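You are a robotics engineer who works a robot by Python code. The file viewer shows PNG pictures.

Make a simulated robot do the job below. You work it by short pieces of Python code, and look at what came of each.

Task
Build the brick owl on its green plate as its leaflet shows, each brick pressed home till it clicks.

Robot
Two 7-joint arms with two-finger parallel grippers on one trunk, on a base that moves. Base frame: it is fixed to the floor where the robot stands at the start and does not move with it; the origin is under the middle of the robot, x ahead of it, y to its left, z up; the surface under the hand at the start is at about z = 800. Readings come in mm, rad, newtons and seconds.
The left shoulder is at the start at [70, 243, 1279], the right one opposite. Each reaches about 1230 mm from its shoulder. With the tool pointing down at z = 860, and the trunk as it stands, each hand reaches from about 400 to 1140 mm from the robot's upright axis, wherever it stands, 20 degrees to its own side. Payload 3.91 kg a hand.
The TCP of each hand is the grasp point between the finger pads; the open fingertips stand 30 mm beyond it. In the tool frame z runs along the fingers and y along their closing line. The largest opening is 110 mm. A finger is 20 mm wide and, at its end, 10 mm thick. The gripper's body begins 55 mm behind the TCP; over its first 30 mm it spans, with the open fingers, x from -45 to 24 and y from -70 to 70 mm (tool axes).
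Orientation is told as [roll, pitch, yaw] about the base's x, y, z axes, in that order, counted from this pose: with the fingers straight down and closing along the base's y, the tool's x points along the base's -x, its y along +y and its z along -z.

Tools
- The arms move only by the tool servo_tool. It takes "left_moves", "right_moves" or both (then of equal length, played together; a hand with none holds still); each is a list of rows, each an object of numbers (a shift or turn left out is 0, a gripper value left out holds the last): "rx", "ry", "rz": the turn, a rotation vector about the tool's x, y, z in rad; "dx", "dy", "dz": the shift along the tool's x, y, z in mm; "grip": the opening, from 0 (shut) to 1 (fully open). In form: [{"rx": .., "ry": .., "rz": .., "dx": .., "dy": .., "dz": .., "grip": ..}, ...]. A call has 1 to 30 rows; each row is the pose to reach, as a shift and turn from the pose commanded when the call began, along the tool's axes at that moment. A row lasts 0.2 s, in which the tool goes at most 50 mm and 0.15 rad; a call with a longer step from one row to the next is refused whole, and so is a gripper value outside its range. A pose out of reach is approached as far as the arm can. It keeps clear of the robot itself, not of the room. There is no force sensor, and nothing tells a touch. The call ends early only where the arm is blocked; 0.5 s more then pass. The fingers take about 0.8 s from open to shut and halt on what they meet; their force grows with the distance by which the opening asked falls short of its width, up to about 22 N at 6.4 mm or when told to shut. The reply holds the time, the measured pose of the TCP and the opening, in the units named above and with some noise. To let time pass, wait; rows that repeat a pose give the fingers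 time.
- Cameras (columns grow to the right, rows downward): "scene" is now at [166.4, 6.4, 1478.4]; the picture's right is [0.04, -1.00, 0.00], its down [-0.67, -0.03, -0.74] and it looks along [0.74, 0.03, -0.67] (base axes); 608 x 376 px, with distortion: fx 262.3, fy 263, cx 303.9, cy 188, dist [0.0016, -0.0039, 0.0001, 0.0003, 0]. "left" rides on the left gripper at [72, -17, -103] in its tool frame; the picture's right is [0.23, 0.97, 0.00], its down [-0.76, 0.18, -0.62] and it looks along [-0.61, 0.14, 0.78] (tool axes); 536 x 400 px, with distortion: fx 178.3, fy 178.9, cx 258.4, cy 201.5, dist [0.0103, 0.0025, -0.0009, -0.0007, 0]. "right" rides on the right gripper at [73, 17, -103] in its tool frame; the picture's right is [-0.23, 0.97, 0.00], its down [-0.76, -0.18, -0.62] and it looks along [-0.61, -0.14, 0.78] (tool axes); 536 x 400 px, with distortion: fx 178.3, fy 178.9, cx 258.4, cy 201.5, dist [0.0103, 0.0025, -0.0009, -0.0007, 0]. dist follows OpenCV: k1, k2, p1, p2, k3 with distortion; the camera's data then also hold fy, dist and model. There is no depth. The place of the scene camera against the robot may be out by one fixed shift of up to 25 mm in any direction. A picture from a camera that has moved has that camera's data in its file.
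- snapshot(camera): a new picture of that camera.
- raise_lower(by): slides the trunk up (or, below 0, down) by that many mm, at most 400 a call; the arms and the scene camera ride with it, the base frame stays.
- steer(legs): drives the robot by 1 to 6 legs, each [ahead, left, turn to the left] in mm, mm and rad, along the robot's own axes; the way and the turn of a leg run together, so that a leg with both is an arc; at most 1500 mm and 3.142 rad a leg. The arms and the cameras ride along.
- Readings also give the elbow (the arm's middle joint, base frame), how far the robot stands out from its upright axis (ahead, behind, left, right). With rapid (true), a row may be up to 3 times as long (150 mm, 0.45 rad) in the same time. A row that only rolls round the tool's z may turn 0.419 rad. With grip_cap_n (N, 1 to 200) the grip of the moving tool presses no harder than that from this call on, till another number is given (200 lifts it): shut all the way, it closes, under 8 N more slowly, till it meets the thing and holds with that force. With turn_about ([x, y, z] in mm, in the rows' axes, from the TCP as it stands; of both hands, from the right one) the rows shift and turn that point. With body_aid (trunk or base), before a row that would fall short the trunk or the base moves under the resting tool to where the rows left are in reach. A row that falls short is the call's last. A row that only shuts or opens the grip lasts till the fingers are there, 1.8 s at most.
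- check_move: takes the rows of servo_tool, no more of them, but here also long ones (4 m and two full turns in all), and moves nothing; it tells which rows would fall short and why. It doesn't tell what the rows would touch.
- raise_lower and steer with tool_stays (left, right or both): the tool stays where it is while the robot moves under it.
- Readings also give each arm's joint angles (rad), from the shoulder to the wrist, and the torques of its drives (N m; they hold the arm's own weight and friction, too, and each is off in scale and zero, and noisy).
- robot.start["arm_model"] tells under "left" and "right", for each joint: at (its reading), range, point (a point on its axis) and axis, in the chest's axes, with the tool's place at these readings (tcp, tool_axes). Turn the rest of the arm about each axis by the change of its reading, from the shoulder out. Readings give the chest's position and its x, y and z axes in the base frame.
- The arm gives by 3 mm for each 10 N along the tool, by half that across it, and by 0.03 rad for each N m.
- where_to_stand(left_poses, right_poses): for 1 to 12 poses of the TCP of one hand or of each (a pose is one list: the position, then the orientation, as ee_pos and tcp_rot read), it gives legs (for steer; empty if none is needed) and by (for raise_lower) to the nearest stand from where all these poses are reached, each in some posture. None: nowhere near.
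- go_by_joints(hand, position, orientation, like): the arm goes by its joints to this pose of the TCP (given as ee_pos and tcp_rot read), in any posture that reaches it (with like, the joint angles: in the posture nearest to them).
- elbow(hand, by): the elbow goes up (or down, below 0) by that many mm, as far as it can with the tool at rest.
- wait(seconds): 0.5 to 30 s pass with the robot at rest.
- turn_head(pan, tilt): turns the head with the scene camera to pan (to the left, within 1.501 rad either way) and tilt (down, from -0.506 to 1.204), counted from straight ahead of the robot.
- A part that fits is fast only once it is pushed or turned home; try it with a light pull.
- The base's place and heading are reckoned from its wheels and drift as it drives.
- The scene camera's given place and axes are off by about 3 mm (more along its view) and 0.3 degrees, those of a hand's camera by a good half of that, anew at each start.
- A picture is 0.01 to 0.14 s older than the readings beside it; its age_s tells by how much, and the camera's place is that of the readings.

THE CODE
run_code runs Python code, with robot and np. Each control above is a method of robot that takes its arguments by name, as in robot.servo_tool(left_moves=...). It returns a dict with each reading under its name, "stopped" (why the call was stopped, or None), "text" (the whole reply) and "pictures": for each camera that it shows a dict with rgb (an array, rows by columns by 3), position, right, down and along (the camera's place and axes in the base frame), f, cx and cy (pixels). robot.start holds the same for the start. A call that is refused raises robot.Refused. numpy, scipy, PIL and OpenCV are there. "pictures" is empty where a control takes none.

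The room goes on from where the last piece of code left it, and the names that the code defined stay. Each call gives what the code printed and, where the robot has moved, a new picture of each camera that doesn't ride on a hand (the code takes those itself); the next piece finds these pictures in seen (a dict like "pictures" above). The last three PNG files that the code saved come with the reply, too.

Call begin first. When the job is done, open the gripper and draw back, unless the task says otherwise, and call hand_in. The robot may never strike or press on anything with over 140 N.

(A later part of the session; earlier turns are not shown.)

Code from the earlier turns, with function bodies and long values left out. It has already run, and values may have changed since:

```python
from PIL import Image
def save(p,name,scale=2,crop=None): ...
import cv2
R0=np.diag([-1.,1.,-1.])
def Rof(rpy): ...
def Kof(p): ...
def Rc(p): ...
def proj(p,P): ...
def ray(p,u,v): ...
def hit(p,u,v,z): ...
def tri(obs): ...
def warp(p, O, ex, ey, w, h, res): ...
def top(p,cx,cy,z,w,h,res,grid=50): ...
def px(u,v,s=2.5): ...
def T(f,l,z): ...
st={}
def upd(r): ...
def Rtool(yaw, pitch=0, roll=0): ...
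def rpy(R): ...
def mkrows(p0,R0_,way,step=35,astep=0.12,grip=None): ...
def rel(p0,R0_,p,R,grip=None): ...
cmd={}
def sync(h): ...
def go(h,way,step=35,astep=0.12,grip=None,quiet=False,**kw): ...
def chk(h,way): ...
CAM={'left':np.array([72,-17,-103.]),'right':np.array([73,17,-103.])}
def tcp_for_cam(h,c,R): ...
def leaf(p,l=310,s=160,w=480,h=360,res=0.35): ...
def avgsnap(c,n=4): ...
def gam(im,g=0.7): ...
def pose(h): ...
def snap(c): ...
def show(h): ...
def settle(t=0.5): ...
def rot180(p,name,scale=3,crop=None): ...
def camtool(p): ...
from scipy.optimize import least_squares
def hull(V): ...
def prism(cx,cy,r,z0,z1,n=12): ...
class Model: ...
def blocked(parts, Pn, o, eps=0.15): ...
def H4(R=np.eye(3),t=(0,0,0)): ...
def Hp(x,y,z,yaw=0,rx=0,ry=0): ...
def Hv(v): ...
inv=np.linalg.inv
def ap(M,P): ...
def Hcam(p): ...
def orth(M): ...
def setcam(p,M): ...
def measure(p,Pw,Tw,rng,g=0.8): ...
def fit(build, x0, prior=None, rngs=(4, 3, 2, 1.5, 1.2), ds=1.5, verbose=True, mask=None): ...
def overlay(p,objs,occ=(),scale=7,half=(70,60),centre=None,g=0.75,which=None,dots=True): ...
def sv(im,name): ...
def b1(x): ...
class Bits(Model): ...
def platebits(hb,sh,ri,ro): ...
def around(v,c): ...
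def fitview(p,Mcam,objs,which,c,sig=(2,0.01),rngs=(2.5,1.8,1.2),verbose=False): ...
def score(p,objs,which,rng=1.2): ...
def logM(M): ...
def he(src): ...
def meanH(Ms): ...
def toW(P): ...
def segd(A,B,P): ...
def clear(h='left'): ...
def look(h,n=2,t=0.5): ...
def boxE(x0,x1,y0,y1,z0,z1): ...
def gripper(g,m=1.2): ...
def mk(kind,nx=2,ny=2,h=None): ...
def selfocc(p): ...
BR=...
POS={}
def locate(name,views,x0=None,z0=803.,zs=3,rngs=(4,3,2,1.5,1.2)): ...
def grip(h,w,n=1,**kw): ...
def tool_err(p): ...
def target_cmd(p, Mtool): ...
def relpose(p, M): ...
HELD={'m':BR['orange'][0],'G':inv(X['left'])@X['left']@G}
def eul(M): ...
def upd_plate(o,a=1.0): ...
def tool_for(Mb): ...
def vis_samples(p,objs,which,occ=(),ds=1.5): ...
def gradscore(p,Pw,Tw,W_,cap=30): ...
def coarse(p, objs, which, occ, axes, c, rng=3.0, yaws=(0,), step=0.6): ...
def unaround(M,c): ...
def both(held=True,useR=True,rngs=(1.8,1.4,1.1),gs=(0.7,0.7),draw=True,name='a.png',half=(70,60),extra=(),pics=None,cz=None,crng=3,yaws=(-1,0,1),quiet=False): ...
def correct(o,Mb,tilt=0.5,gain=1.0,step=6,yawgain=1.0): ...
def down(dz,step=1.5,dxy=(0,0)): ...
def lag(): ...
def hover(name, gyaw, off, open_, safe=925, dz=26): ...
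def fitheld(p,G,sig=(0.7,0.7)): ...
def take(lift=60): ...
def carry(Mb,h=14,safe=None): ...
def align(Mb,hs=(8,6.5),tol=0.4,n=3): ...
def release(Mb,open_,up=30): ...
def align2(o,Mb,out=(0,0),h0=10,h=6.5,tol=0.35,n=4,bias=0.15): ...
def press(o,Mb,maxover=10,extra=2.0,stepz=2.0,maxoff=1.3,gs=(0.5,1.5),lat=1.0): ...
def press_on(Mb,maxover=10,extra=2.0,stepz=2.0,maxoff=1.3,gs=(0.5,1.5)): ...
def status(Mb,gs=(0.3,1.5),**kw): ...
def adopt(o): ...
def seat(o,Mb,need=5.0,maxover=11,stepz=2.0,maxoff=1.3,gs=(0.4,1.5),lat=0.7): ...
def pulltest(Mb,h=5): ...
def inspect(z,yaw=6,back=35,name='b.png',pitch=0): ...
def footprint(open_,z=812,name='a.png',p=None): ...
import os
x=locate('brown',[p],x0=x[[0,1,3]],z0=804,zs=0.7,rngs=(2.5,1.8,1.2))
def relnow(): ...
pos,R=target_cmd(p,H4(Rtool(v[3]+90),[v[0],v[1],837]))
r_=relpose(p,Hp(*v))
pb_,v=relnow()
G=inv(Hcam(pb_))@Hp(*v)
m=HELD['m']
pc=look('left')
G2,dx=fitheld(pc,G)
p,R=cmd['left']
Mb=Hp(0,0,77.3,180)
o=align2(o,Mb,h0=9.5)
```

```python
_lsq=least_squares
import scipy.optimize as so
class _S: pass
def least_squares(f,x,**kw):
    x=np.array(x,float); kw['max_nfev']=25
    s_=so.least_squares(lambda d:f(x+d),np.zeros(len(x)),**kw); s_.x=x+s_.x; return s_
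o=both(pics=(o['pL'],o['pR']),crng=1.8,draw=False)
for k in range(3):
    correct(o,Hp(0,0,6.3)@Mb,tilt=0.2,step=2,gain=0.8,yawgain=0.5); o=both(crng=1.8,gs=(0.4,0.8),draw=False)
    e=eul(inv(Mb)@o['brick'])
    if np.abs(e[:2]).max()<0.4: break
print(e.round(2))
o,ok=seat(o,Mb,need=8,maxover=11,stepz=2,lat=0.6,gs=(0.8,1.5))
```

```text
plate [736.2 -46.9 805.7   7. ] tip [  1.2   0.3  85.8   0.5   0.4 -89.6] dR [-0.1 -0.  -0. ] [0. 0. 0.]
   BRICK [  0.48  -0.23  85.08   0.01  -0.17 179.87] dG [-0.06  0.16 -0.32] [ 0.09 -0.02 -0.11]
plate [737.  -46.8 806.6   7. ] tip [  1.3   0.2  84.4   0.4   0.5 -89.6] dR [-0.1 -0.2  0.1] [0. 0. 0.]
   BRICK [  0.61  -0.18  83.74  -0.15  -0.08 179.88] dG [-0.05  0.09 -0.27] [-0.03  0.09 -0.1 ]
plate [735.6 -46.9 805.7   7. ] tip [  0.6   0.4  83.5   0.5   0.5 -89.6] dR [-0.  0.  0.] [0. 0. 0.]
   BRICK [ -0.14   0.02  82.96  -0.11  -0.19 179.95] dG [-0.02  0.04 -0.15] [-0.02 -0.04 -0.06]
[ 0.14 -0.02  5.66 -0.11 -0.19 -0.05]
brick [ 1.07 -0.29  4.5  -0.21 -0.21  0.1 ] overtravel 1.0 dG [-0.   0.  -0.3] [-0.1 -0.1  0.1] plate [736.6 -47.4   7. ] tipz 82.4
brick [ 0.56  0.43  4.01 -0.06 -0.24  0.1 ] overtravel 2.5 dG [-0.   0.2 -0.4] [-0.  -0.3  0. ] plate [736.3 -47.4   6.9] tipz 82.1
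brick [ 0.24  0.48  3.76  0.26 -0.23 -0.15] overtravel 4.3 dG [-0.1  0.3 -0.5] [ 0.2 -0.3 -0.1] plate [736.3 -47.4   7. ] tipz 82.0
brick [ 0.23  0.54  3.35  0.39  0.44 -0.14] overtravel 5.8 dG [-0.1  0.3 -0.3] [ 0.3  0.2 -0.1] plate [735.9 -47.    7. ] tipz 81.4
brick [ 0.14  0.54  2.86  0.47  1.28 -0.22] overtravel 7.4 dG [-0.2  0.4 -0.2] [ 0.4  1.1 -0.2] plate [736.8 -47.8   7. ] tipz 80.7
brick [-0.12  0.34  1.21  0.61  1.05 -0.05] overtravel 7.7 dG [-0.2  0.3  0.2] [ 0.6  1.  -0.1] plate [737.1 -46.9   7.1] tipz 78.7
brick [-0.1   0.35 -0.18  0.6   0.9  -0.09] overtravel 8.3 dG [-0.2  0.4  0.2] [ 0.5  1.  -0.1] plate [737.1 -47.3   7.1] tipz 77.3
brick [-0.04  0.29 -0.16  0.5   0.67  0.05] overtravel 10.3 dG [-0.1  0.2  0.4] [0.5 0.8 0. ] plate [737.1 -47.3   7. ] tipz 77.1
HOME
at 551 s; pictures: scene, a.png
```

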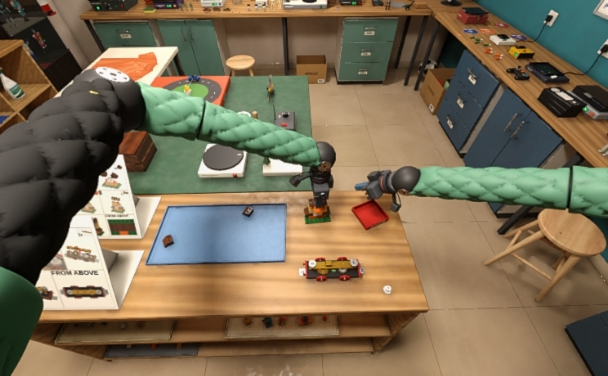

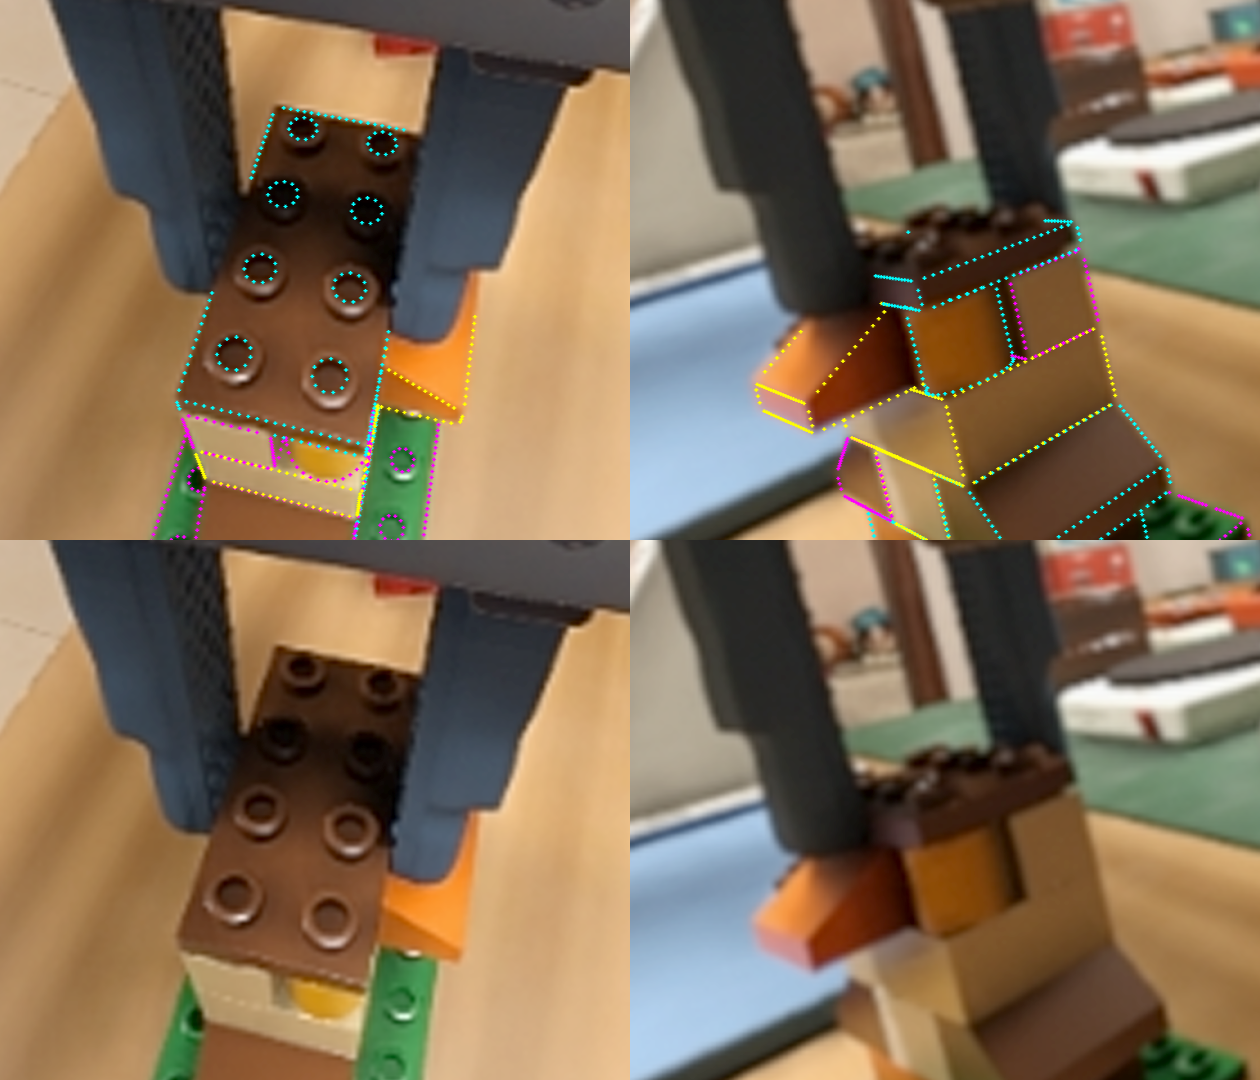

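```python
HELD['zfree']-=0.3
ok=pulltest(Mb,h=5); print(ok)
if ok:
    release(Mb,46,up=25)
    p,R=cmd['right']; go('right',[(p+[0,0,12],R)],step=10,quiet=True)
    o=inspect(945,back=35,name='a.png'); upd_plate(o)
```

```text
pull test: brick in target frame [-0.05  0.44  0.17  0.32  0.73 -0.  ] plate lifted 6.5
True
plate [735.3 -46.8 806.    7. ] tip [  2.1   0.2 102.5   0.4   0.4 -89.6] dR [ 1.7 -0.2 -0.1] [-0.   0.1  0.1]
plate [735.8 -47.8 806.6   7. ] tip [-35.9   2.9 105.7   0.3   0.1  -1.2] dR [-0.7 -0.5  0.6] [ 0.1  0.  -0. ]
at 563 s; pictures: scene, b.png, a.png
```

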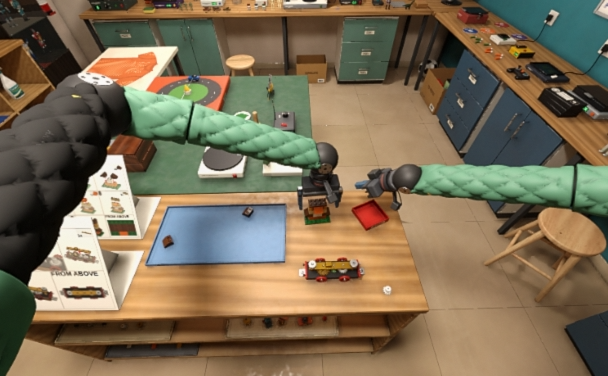

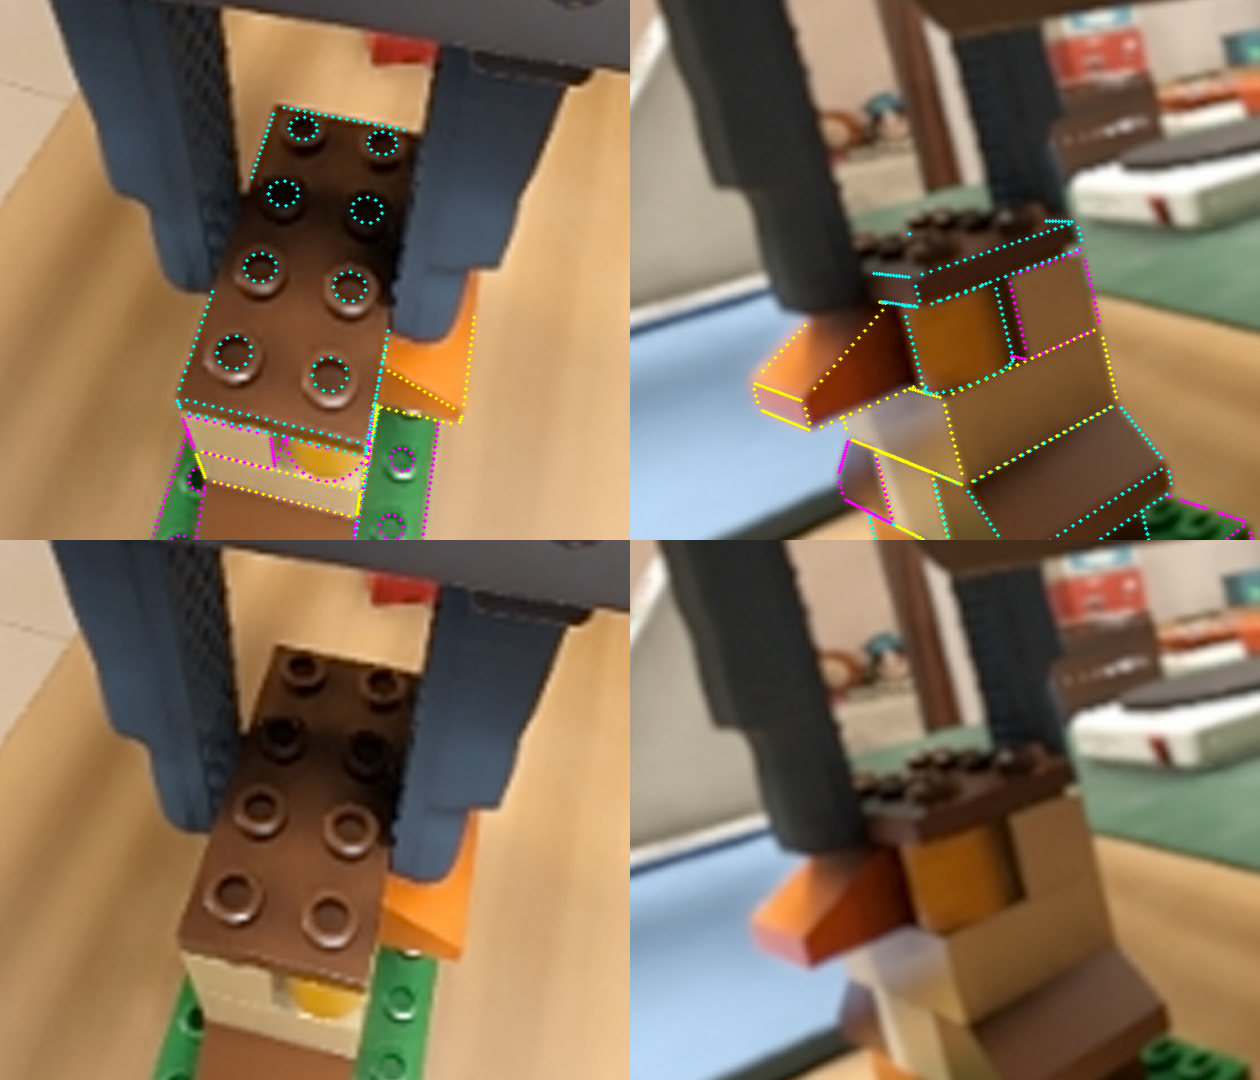

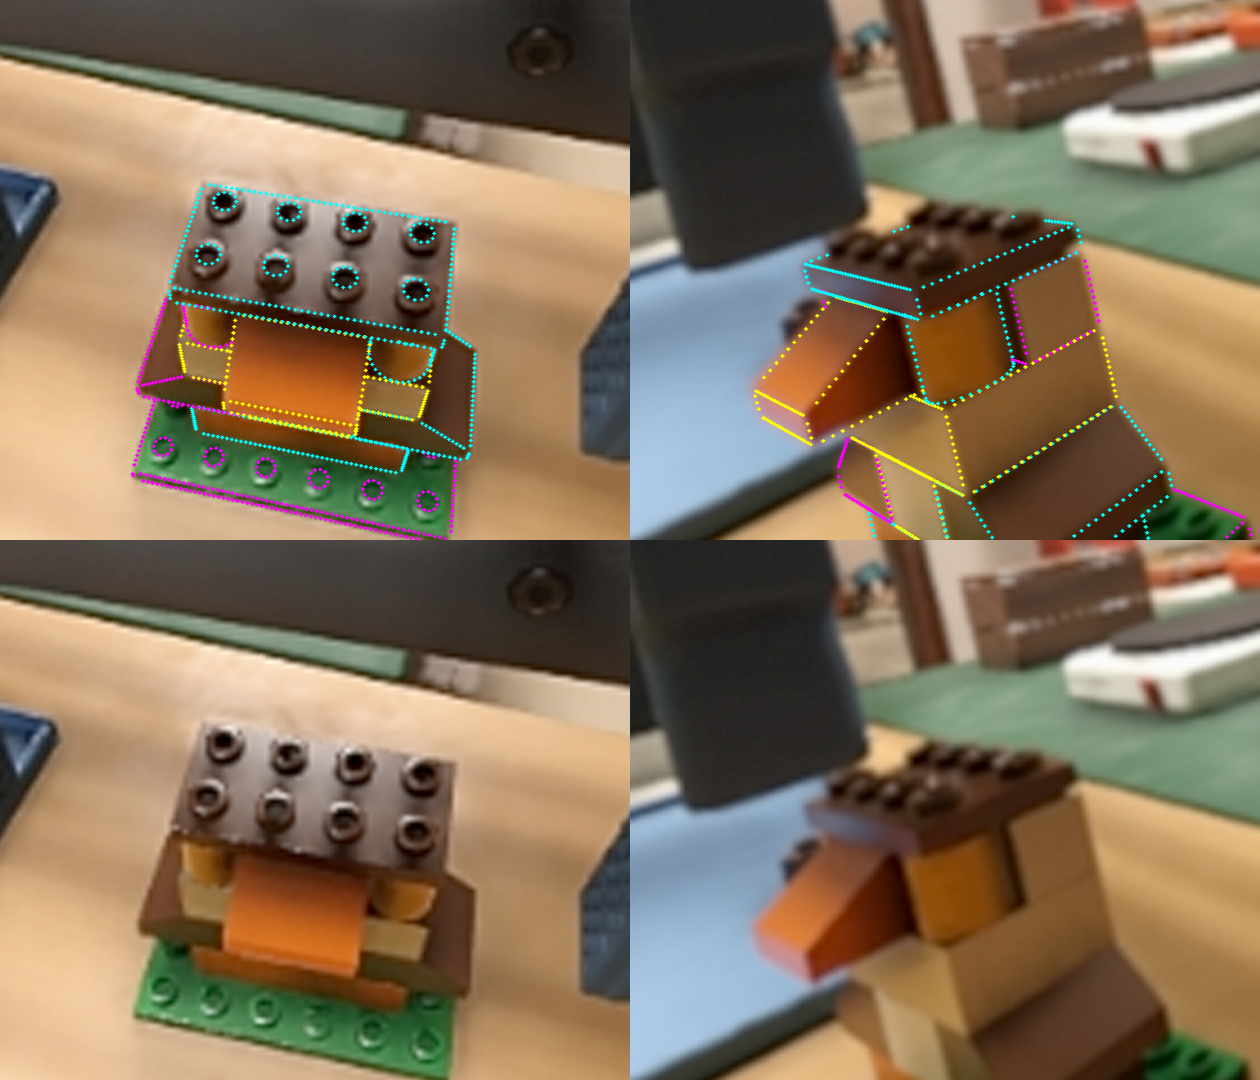

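```python
hover('sA',180,(1.5,0,5),41,safe=965); footprint(41,z=811,name='b.png')
```

```text
left pos [748.5 216.1 863.5] rot [ 0.23  0.11 63.31] grip 40.9 elb [ 496.  560. 1330.] q [ 1.36  0.69 -2.01  1.63  1.34 -1.02  2.15] | cmd-meas [-0.9 -3.5  1.3] [-0.   -0.26 -0.08]
{'fore': 156, 'hand': 284, 'cam': 400}
sA [ 747.9  216.2  803.1 -116. ]
at 570 s; pictures: scene, a.png, b.png
```

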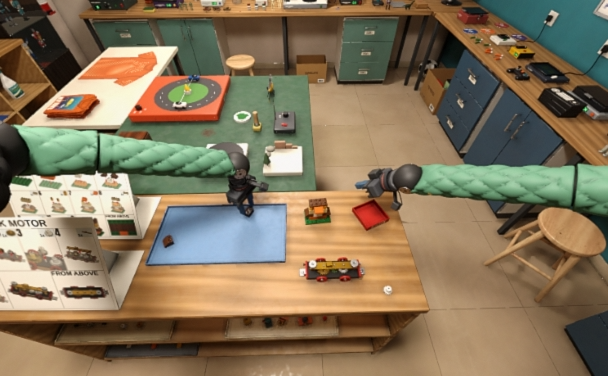

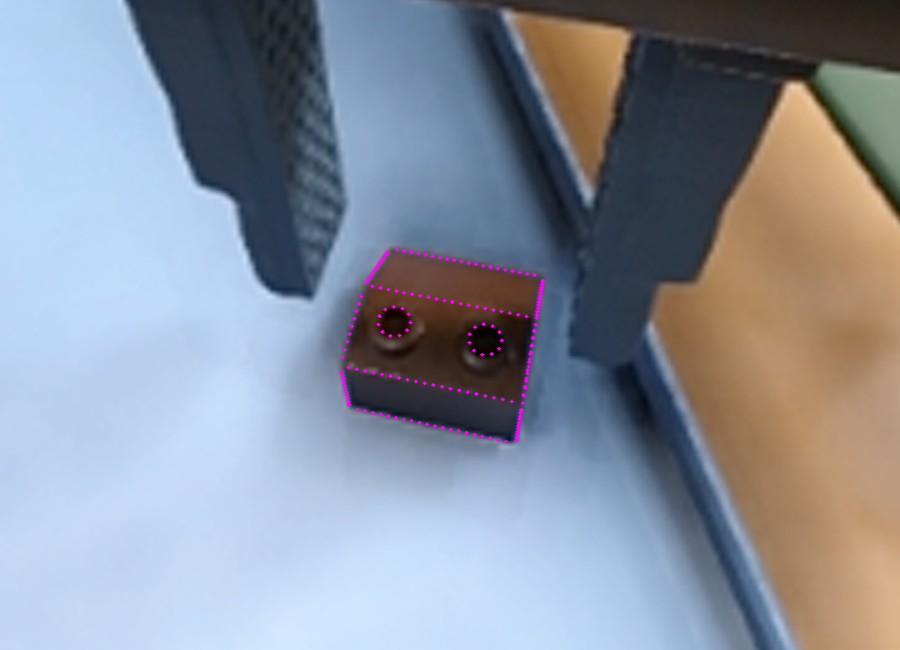

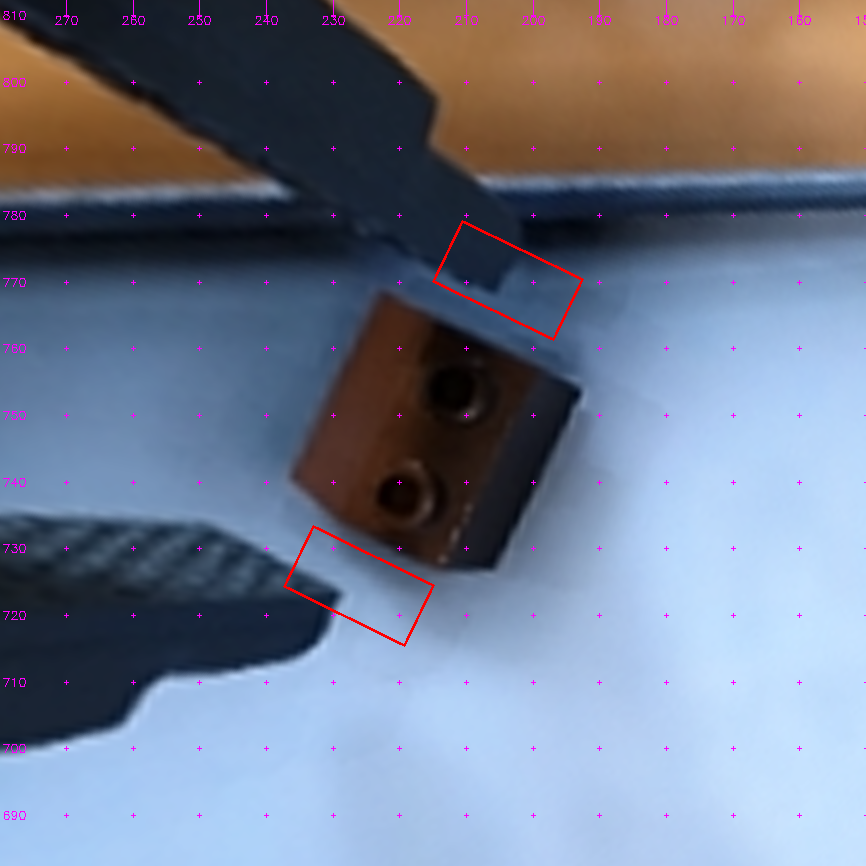

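```python
HELD['off']=(2.5,0,5)
take()
Mb=Hp(0,16,83.6,90)
carry(Mb,h=16,safe=970)
o=both(gs=(1.5,0.6),draw=False); adopt(o)
o=align2(o,Mb,h0=9,h=6.2)
```

```text
sA [ 747.8  215.1  803.  -116.1]
left pos [747.9 213.9 839.6] rot [-0.06 -0.11 64.17] grip 30.9 elb [ 497.  551. 1317.] q [ 1.34  0.67 -2.02  1.6   1.32 -0.99  2.17] | cmd-meas [ 0.2 -2.4  1.1] [-0.08  0.03 -0.  ]
sA [ 748.6  215.9  805.2 -116.1]
in hand [  3.05  -0.56  -4.06  -0.07  -0.14 179.7 ]
after lift [-0.05 -0.02  0.15] [-0.06  0.33 -0.  ] grip 30.9
left pos [733.  -28.5 935.7] rot [ -0.11  -0.06 -82.62] grip 30.9 elb [ 589.  395. 1376.] q [ 1.49  0.34 -2.04  1.63  1.44 -1.08 -0.1 ] | cmd-meas [ 1.  -0.2  3.8] [-0.07 -0.06 -0.12]
plate [734.9 -47.3 805.9   6.9] tip [  1.2  18.1 100.3  -0.1  -0.1 -89.5] dR [-0.   0.  -0.1] [ 0. -0.  0.]
   BRICK [ 0.58 15.73 97.45 -0.08  0.41 90.  ] dG [0.65 0.04 1.23] [-0.14  0.5  -0.15]
plate [734.7 -47.5 806.    6.9] tip [  0.5  18.5  95.3  -0.2  -0.1 -89.5] dR [ 0.  -0.1 -0. ] [-0. -0. -0.]
   BRICK [-0.33 16.07 92.64 -0.04  0.95 90.14] dG [-0.04  0.22  0.13] [0.02 0.46 0.13]
plate [734.3 -47.  806.2   6.8] tip [  0.9  18.7  93.1  -0.2   0.5 -89.5] dR [ 0.   0.  -0.1] [-0. -0. -0.]
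   BRICK [ 0.27 16.27 90.3  -0.08  0.26 90.11] dG [-0.03  0.04  0.07] [-0.03  0.39  0.06]
error in target frame [ 0.27 -0.27  6.7  -0.08  0.26  0.11] (array([ 0.4, -0.7,  2.6]), [51.35, 0.06, 15.86, 0.34, -0.04, -0.42, -0.06])
at 589 s; pictures: scene, b.png, a.png
```

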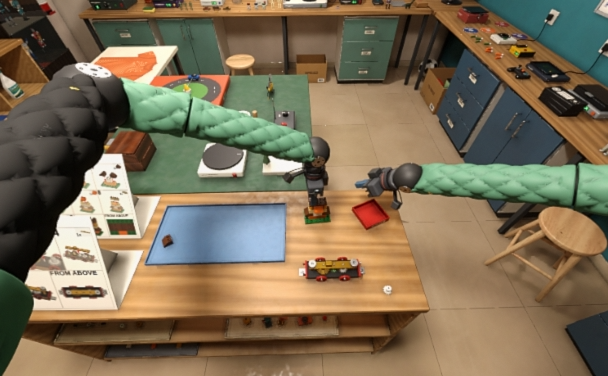

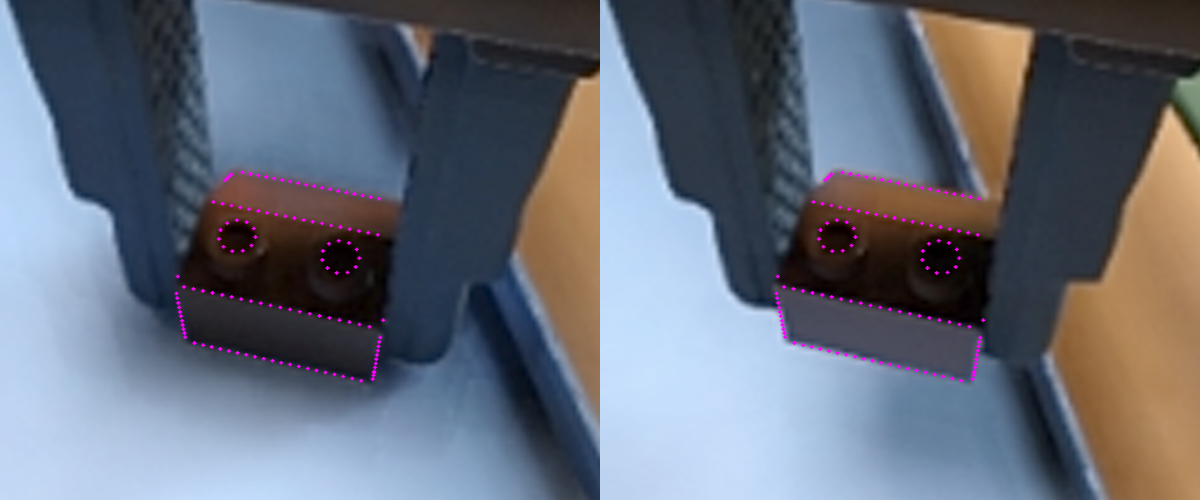

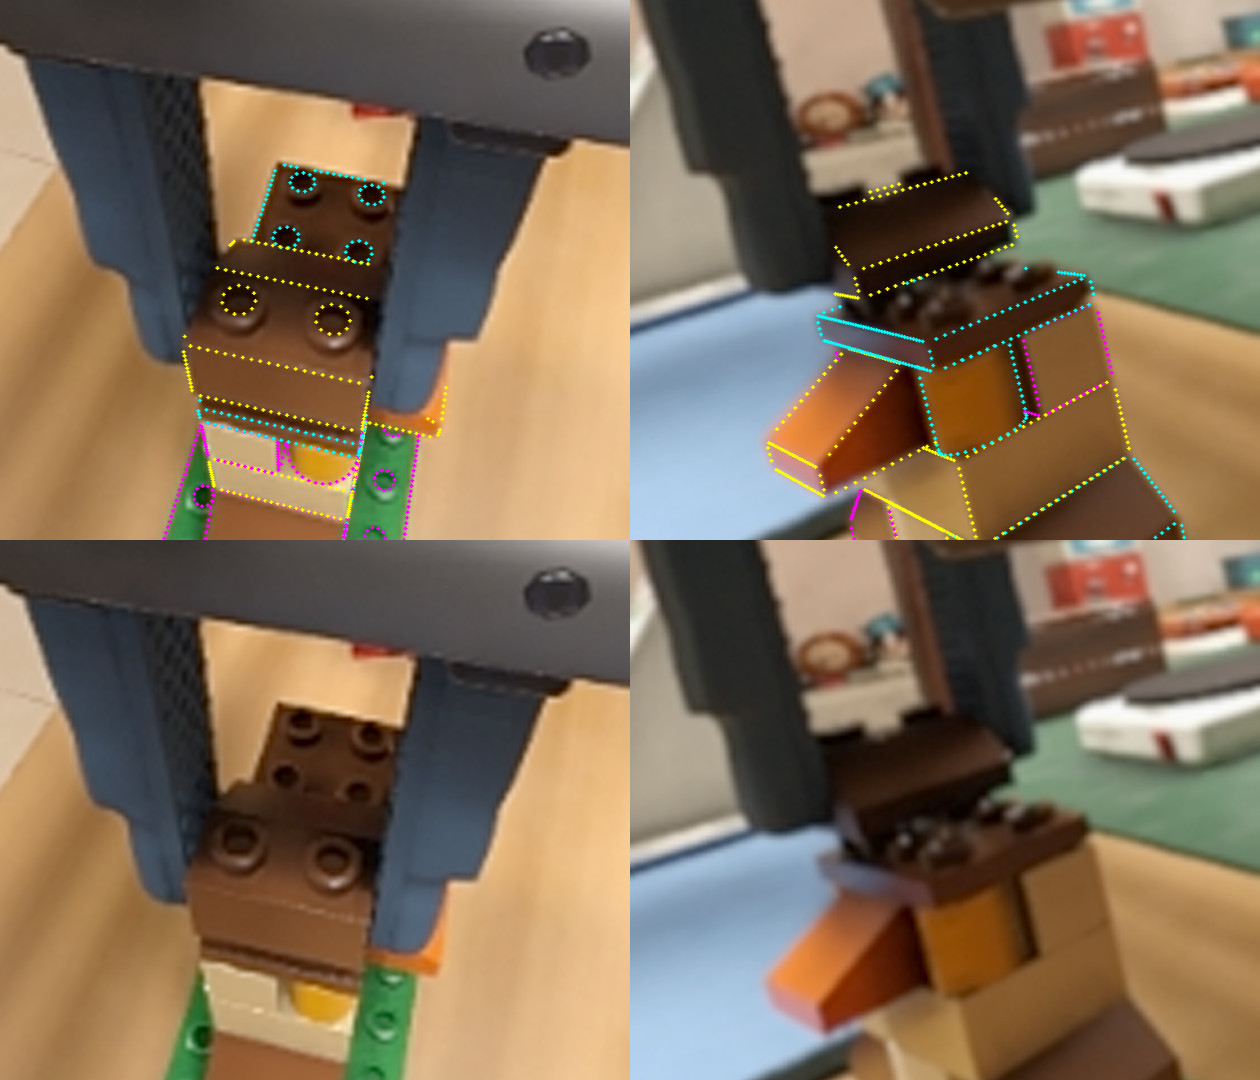

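```python
o,ok=seat(o,Mb,need=6,maxover=10,stepz=2,lat=0.5,gs=(0.5,1.5))
if ok: print(pulltest(Mb,h=4.5)); os.remove('a.png')
```

```text
brick [ 0.06  0.56  4.47 -0.09  0.53  0.11] overtravel 1.0 dG [-0.1  0.2  0.1] [-0.   0.6  0.1] plate [734.2 -47.4   6.9] tipz 90.8
brick [-0.04  0.6   4.02 -0.14  0.6   0.09] overtravel 2.5 dG [-0.2  0.2 -0. ] [-0.   0.7  0. ] plate [734.2 -47.5   6.9] tipz 90.5
brick [-0.18  0.53  3.    0.    0.83 -0.07] overtravel 3.5 dG [-0.3  0.3  0.1] [-0.   1.  -0.1] plate [735.1 -47.4   6.9] tipz 89.3
brick [-0.04  0.32  1.58  0.08  0.87  0.22] overtravel 4.1 dG [-0.2  0.2  0.1] [0.1 0.9 0.2] plate [734.9 -46.2   6.9] tipz 87.9
brick [-0.02  0.19  0.97 -0.24  0.64  0.21] overtravel 5.5 dG [-0.2  0.2  0. ] [0.  0.6 0.3] plate [735.7 -47.3   6.9] tipz 87.4
brick [0.18 0.11 0.48 0.01 1.43 0.37] overtravel 7.0 dG [-0.1  0.2  0.3] [-0.   1.4  0.4] plate [734.7 -46.    6.8] tipz 86.7
HOME
pull test: brick in target frame [0.21 0.19 0.58 0.01 0.86 0.19] plate lifted 4.0
True
at 603 s; pictures: scene, b.png
```

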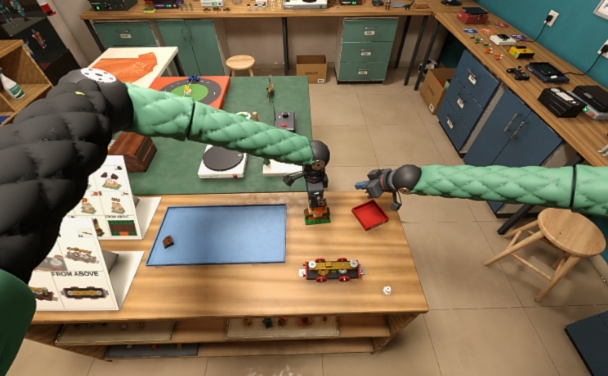

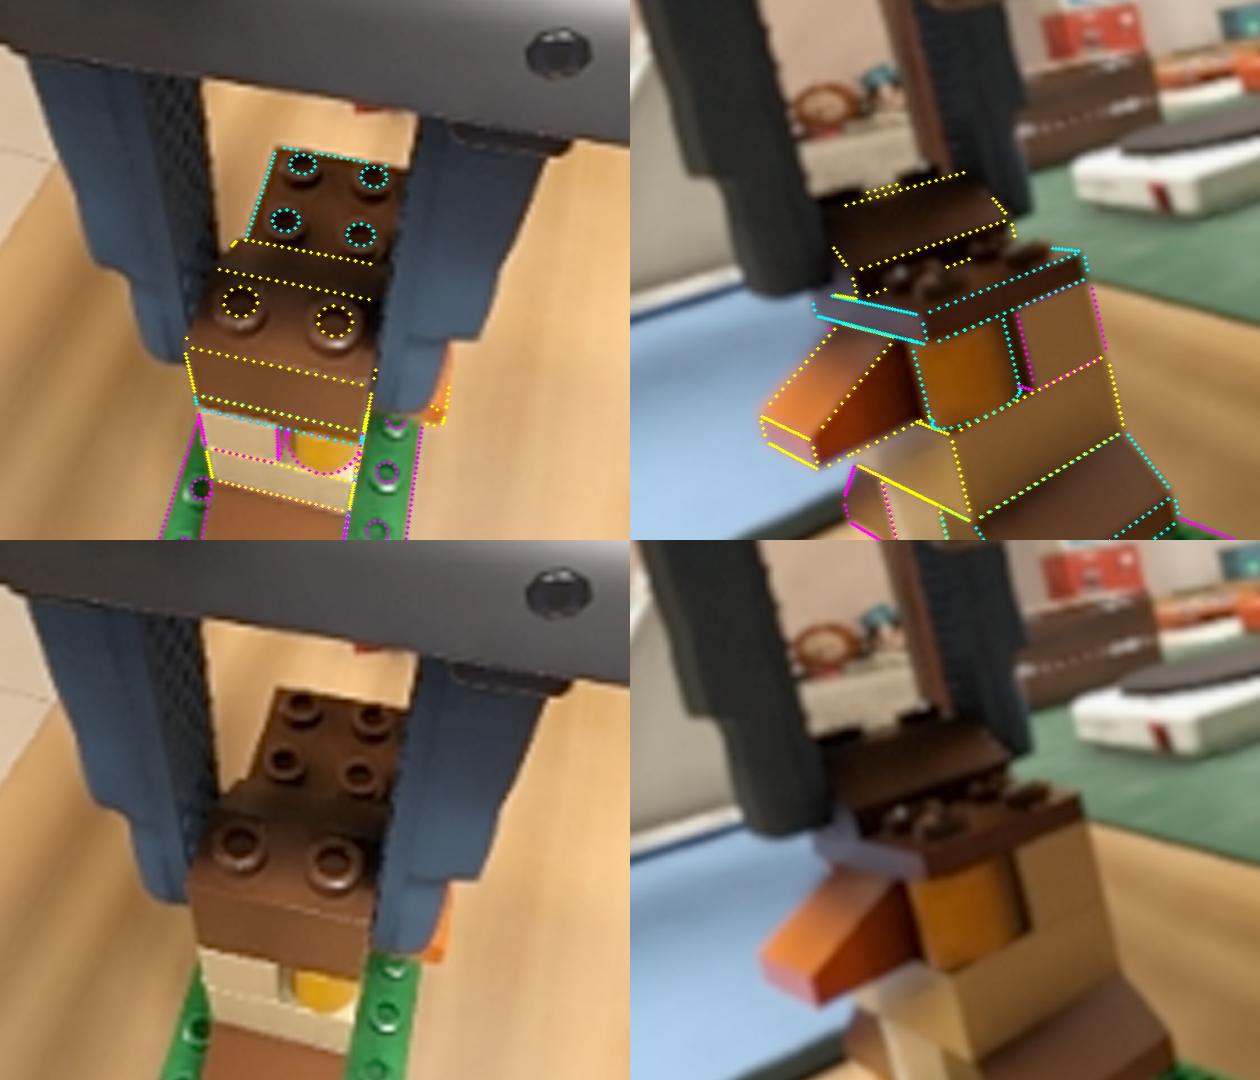

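```python
down(5,step=1.5); o=status(Mb,gs=(0.5,1.5),draw=False)
for k in range(2):
    down(2); o=status(Mb,gs=(0.5,1.5))
p,R=cmd['left']; go('left',[([p[0],p[1],HELD['zfree']-0.5],R)],step=2,quiet=True); o=status(Mb,gs=(0.5,1.5),draw=False)
```

```text
brick [ 0.17  0.17  0.45 -0.03  1.42  0.42] overtravel 6.1 dG [-0.1  0.2  0.2] [0.  1.5 0.4] plate [735.3 -47.5   6.8] tipz 86.6
brick [ 0.13  0.17  0.49 -0.01  1.37  0.37] overtravel 8.2 dG [-0.1  0.2  0.3] [0.1 1.5 0.3] plate [735.3 -47.5   6.8] tipz 86.6
brick [ 0.15  0.18  0.42 -0.15  1.4   0.33] overtravel 10.1 dG [-0.1  0.2  0.4] [0.  1.5 0.4] plate [735.4 -47.5   6.9] tipz 86.4
brick [0.05 0.05 0.41 0.05 1.33 0.35] overtravel 0.9 dG [-0.2  0.1  0.3] [0.2 1.5 0.4] plate [734.7 -46.    7. ] tipz 86.6
at 610 s; pictures: scene, a.png
```

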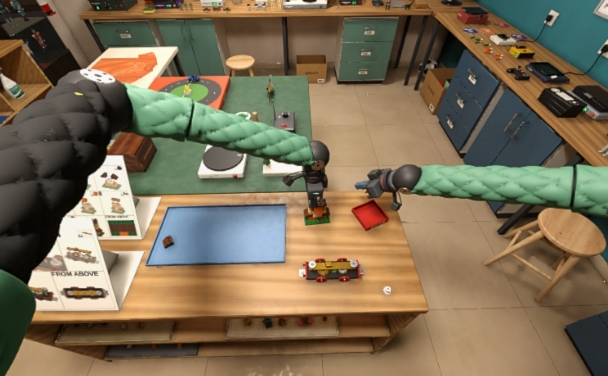

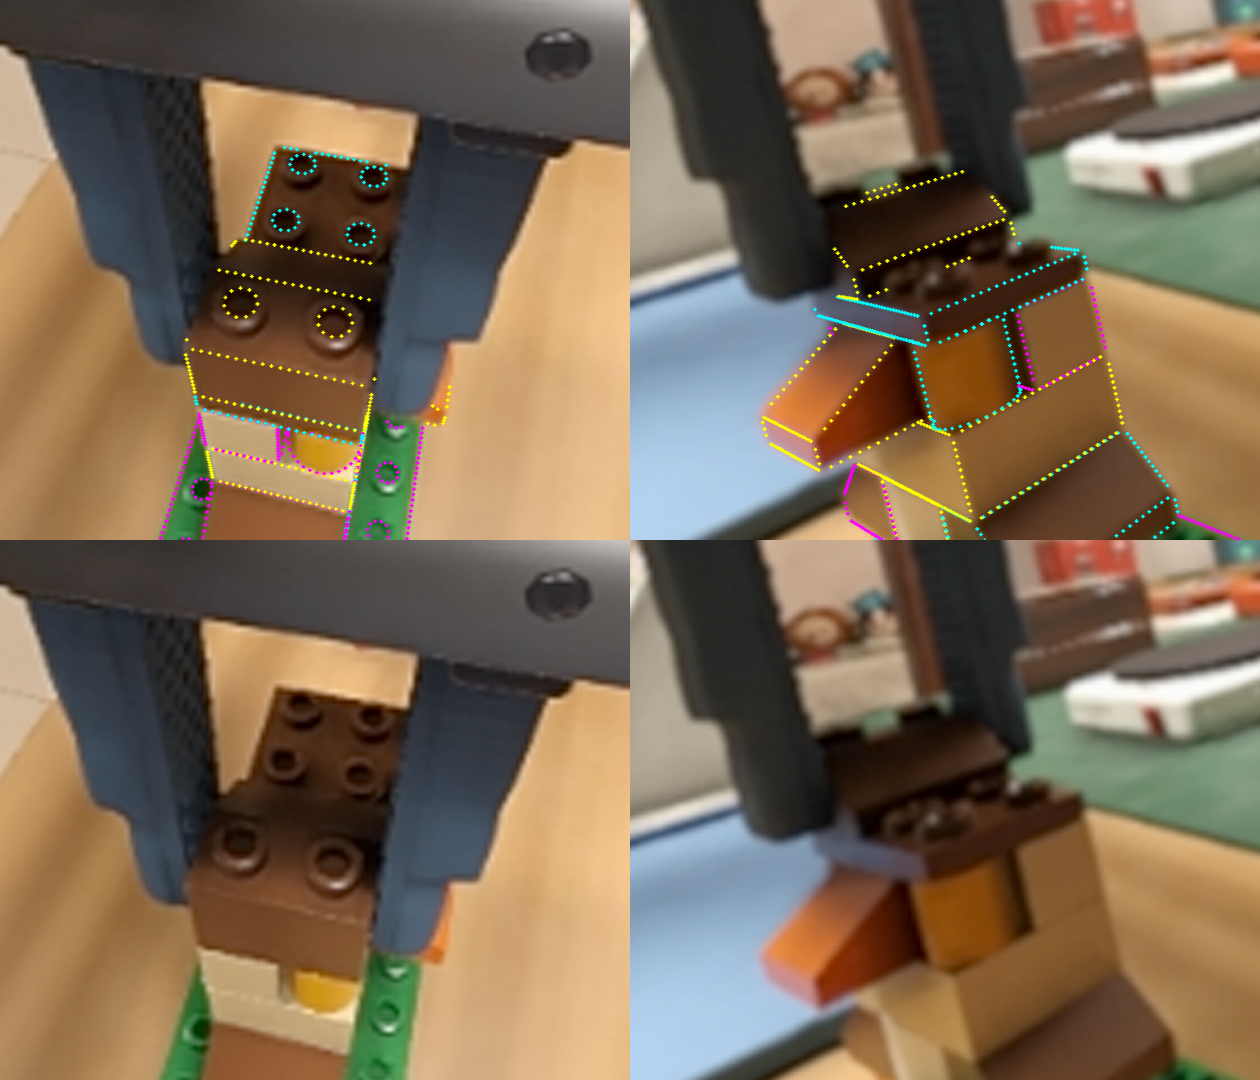

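```python
release(Mb,46,up=32)
go('left',[([733,-28,975],Rtool(-83)),([650,250,960],Rtool(-60))],grip=46/110); print(clear())
r=upd(robot.elbow(hand='left',by=110)); settle(); print(r['stopped']); show('left'); print(clear())
for y,z in ((340,950),(400,940),(440,920)):
    if not go('left',[([622,y,z],Rtool(-57))]): break
    c=clear(); print(c)
    if min(c.values())<35: break
```

```text
plate [734.1 -46.3 805.8   7.2] tip [  1.2  17.2 117.   -0.2   0.7 -89.9] dR [ 0.4 -0.6 -0.2] [-0.1 -0.1 -0.1]
left pos [648.1 253.5 959.7] rot [  0.06   0.06 -60.16] grip 45.9 elb [ 444.  635. 1414.] q [ 1.59  0.87 -2.16  1.99  1.32 -1.04  0.14] | cmd-meas [ 1.9 -3.5  0.3] [-0.08  0.02  0.16]
{'fore': 191, 'hand': 234, 'cam': 214}
None
left pos [650.  250.7 960.3] rot [ -0.    -0.06 -60.22] grip 45.9 elb [ 496.  563. 1526.] q [ 1.86  0.66 -2.56  1.99  1.44 -0.74  0.21] | cmd-meas [-0.  -0.7 -0.3] [0.05 0.03 0.22]
{'fore': 242, 'hand': 237, 'cam': 217}
left pos [623.8 340.4 950.7] rot [ -0.11   0.17 -57.24] grip 45.9 elb [ 390.  677. 1442.] q [ 1.7   0.98 -2.33  2.01  1.32 -0.95  0.09] | cmd-meas [-1.8 -0.4 -0.7] [-0.08 -0.19  0.24]
{'fore': 149, 'hand': 144, 'cam': 127}
left pos [622.6 401.3 939.8] rot [ -0.17   0.11 -56.84] grip 45.9 elb [ 342.  708. 1421.] q [ 1.68  1.09 -2.3   1.98  1.33 -0.97 -0.04] | cmd-meas [-0.6 -1.3  0.2] [-0.   -0.21 -0.16]
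{'fore': 104, 'hand': 87, 'cam': 67}
left pos [622.  441.7 919.8] rot [ -0.06   0.11 -56.78] grip 45.9 elb [ 324.  721. 1413.] q [ 1.65  1.13 -2.3   1.93  1.34 -0.94 -0.13] | cmd-meas [ 0.  -1.7  0.2] [-0.06 -0.11 -0.22]
{'fore': 67, 'hand': 51, 'cam': 32}
at 622 s; pictures: scene
```

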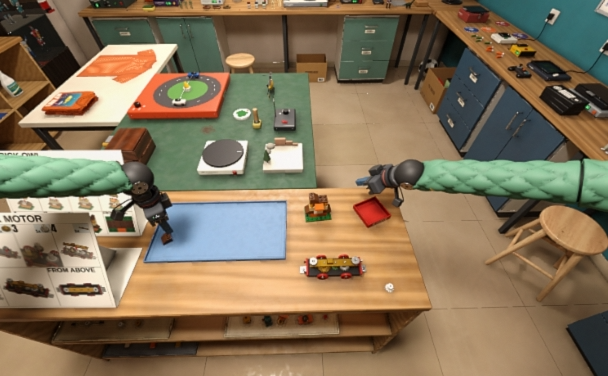

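```python
upd(robot.turn_head(pan=0.75,tilt=0.75)); S=snap('scene'); show('right'); print(st['chest position'])
p,R=pose('left'); pts=[p,p+R@CAM['left'],p-R[:,2]*190,[550,557,1050],[387,551,800],[787,585,1072],[628,582,800]]
uv=proj(S,pts); c=uv[1]; sc=7; u0,v0=int(c[0]-90),int(c[1]-70)
im=np.array(Image.fromarray(S['rgb']).crop((u0,v0,u0+180,v0+160)).resize((180*sc,160*sc),Image.BICUBIC))
for u,v in (uv-[u0,v0]+0.5)*sc: cv2.drawMarker(im,(int(u),int(v)),(255,0,255),0,16,2)
sv(gam(im),'a.png'); print('mm per px at camera',np.linalg.norm(pts[1]-S['position'])/S['f']/sc)
```

```text
right pos [ 786.1 -205.   924.9] rot [ -0.11 -45.89  47.21] grip 0.0 elb [ 409. -652. 1297.] q [ 1.26  0.92 -1.85  1.78 -2.26  0.32 -2.7 ] | cmd-meas [ 1.4 -2.3  0.1] [ 0.13 -0.01 -0.13]
[244.1, -390.1, 1417.8]
mm per px at camera 0.460290126621186
at 624 s; pictures: scene, a.png
```

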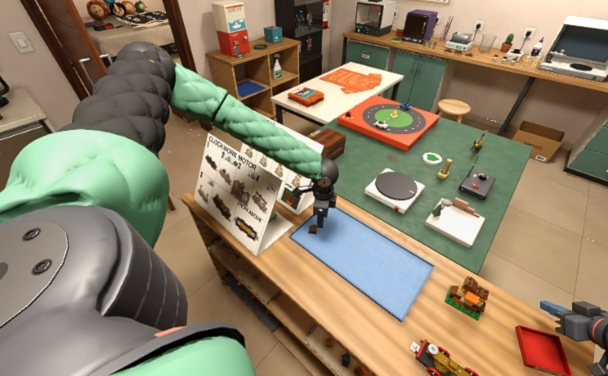

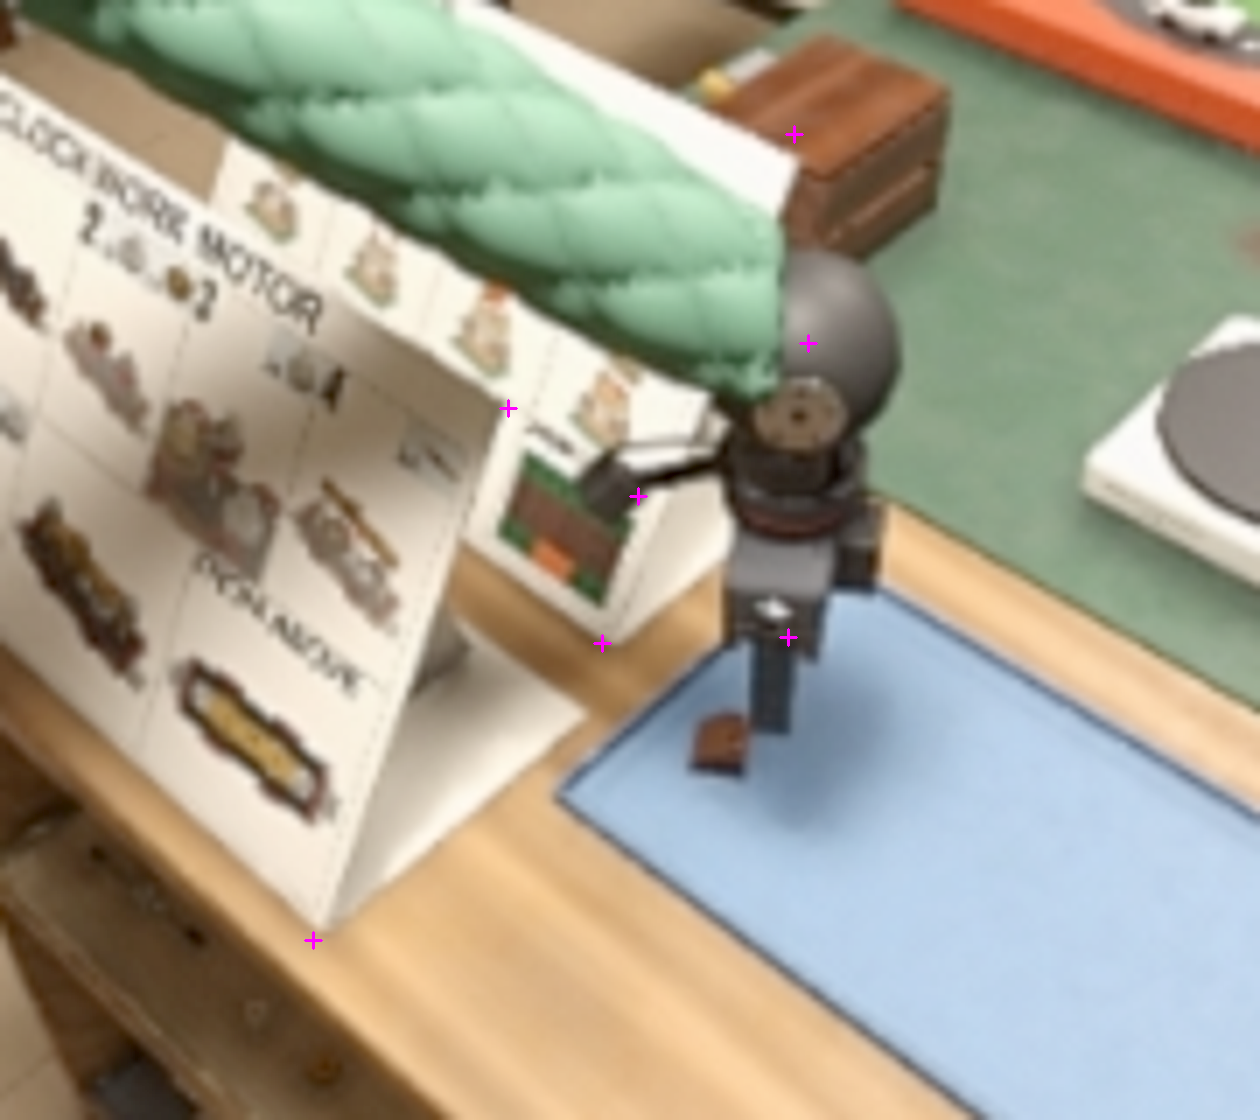

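```python
x=POS['sD']=np.array([619.9,476.5,803.6,-57.4]); fw=np.array([np.cos(np.radians(x[3])),np.sin(np.radians(x[3])),0])
g=ap(Hp(*x),[2.5,0,35])
go('left',[(g+fw*40+[0,0,70],Rtool(x[3])),(g+fw*40+[0,0,8],Rtool(x[3]))],step=15); print(clear())
p=look('left'); x=locate('sD',[p],x0=x[[0,1,3]],z0=804,zs=0.7,rngs=(4,3,2,1.5,1.2))
HELD.update(name='sD',gyaw=0,off=(2.5,0,5),m=BR['sD'][0],hp=p)
sv(overlay(p,[(BR['sD'][0],Hp(*x))],selfocc(p),scale=5,half=(90,75)),'a.png'); print(relpose(p,Hp(*x)))
```

```text
left pos [641.6 441.9 846. ] rot [ -0.17   0.11 -57.18] grip 45.9 elb [ 345.  706. 1357.] q [ 1.42  1.08 -2.14  1.79  1.29 -0.9  -0.16] | cmd-meas [ 1.2 -1.2  0.6] [-0.   -0.21 -0.22]
{'fore': 21, 'hand': 62, 'cam': 70}
sD [619.8 475.2 803.7 -57.2]
[-40.37   0.27 -13.37   0.22  -0.13   0.11]
at 626 s; pictures: scene, a.png
```

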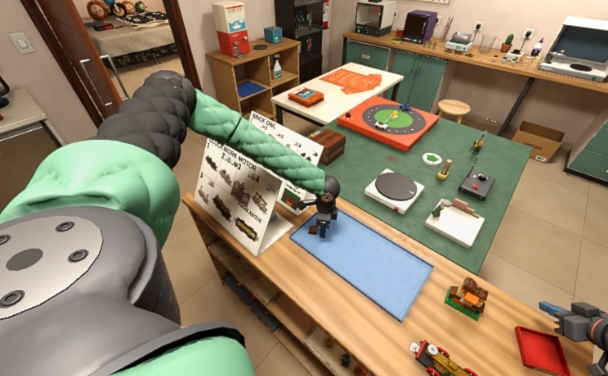

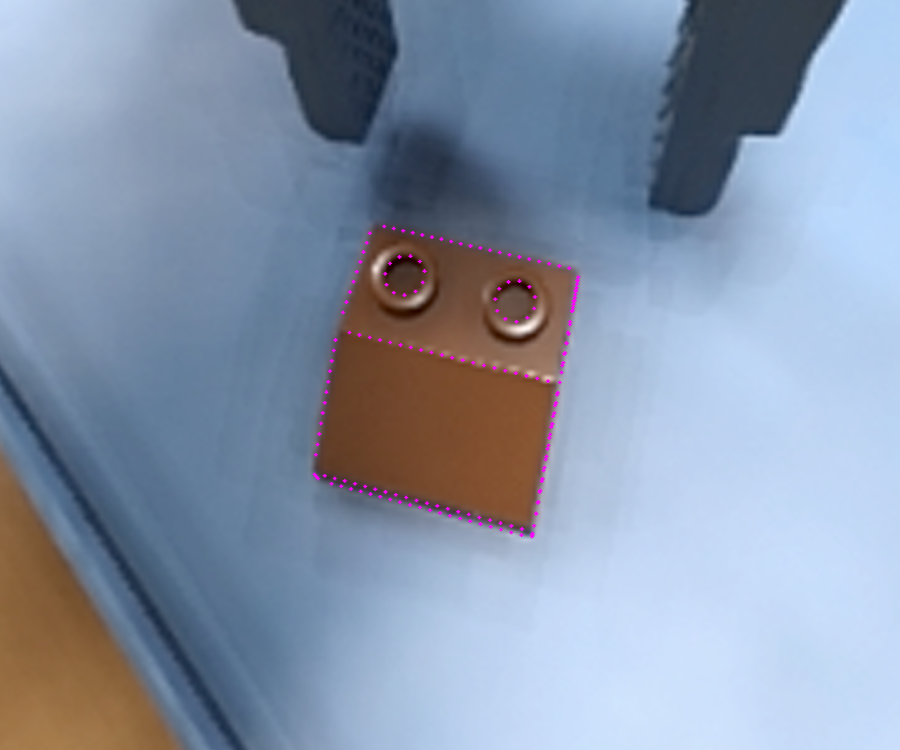

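```python
p0,R=cmd['left']
go('left',[(p0+fw*30+[0,0,35],R)],step=15); print(clear(), st['trunk travel left (down, up)'])
r=upd(robot.raise_lower(by=float(min(65,st['trunk travel left (down, up)'][1]-5)),tool_stays='both')); settle(); print(r['stopped'],st['chest position']); show('left'); show('right'); print(clear())
r=upd(robot.elbow(hand='left',by=100)); settle(); print(r['stopped']); show('left'); print(clear())
```

```text
left pos [658.2 416.3 880.7] rot [ -0.17   0.11 -57.3 ] grip 45.9 elb [ 360.  696. 1370.] q [ 1.46  1.05 -2.13  1.82  1.32 -0.96 -0.14] | cmd-meas [ 0.7 -0.8  0.9] [-0.   -0.21 -0.1 ]
{'fore': 60, 'hand': 88, 'cam': 83} [-863.0, 77.0]
None [245.1, -388.7, 1485.3]
left pos [658.8 416.7 880.8] rot [ -0.17   0.11 -57.18] grip 45.9 elb [ 379.  680. 1402.] q [ 1.38  1.   -2.14  1.73  1.29 -0.87 -0.13] | cmd-meas [ 0.2 -1.3  0.8] [-0.   -0.21 -0.22]
right pos [ 786.1 -204.9  925.6] rot [ -0.11 -45.89  47.21] grip 0.0 elb [ 405. -633. 1324.] q [ 1.15  0.87 -1.82  1.69 -2.34  0.27 -2.69] | cmd-meas [ 1.5 -2.4 -0.6] [ 0.13 -0.01 -0.13]
{'fore': 70, 'hand': 87, 'cam': 83}
None
left pos [659.  416.  880.8] rot [ -0.17   0.11 -57.3 ] grip 45.9 elb [ 447.  631. 1481.] q [ 1.64  0.84 -2.56  1.73  1.42 -0.64 -0.05] | cmd-meas [-0.1 -0.6  0.8] [-0.   -0.21 -0.1 ]
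{'fore': 94, 'hand': 88, 'cam': 84}
at 631 s; pictures: scene
```

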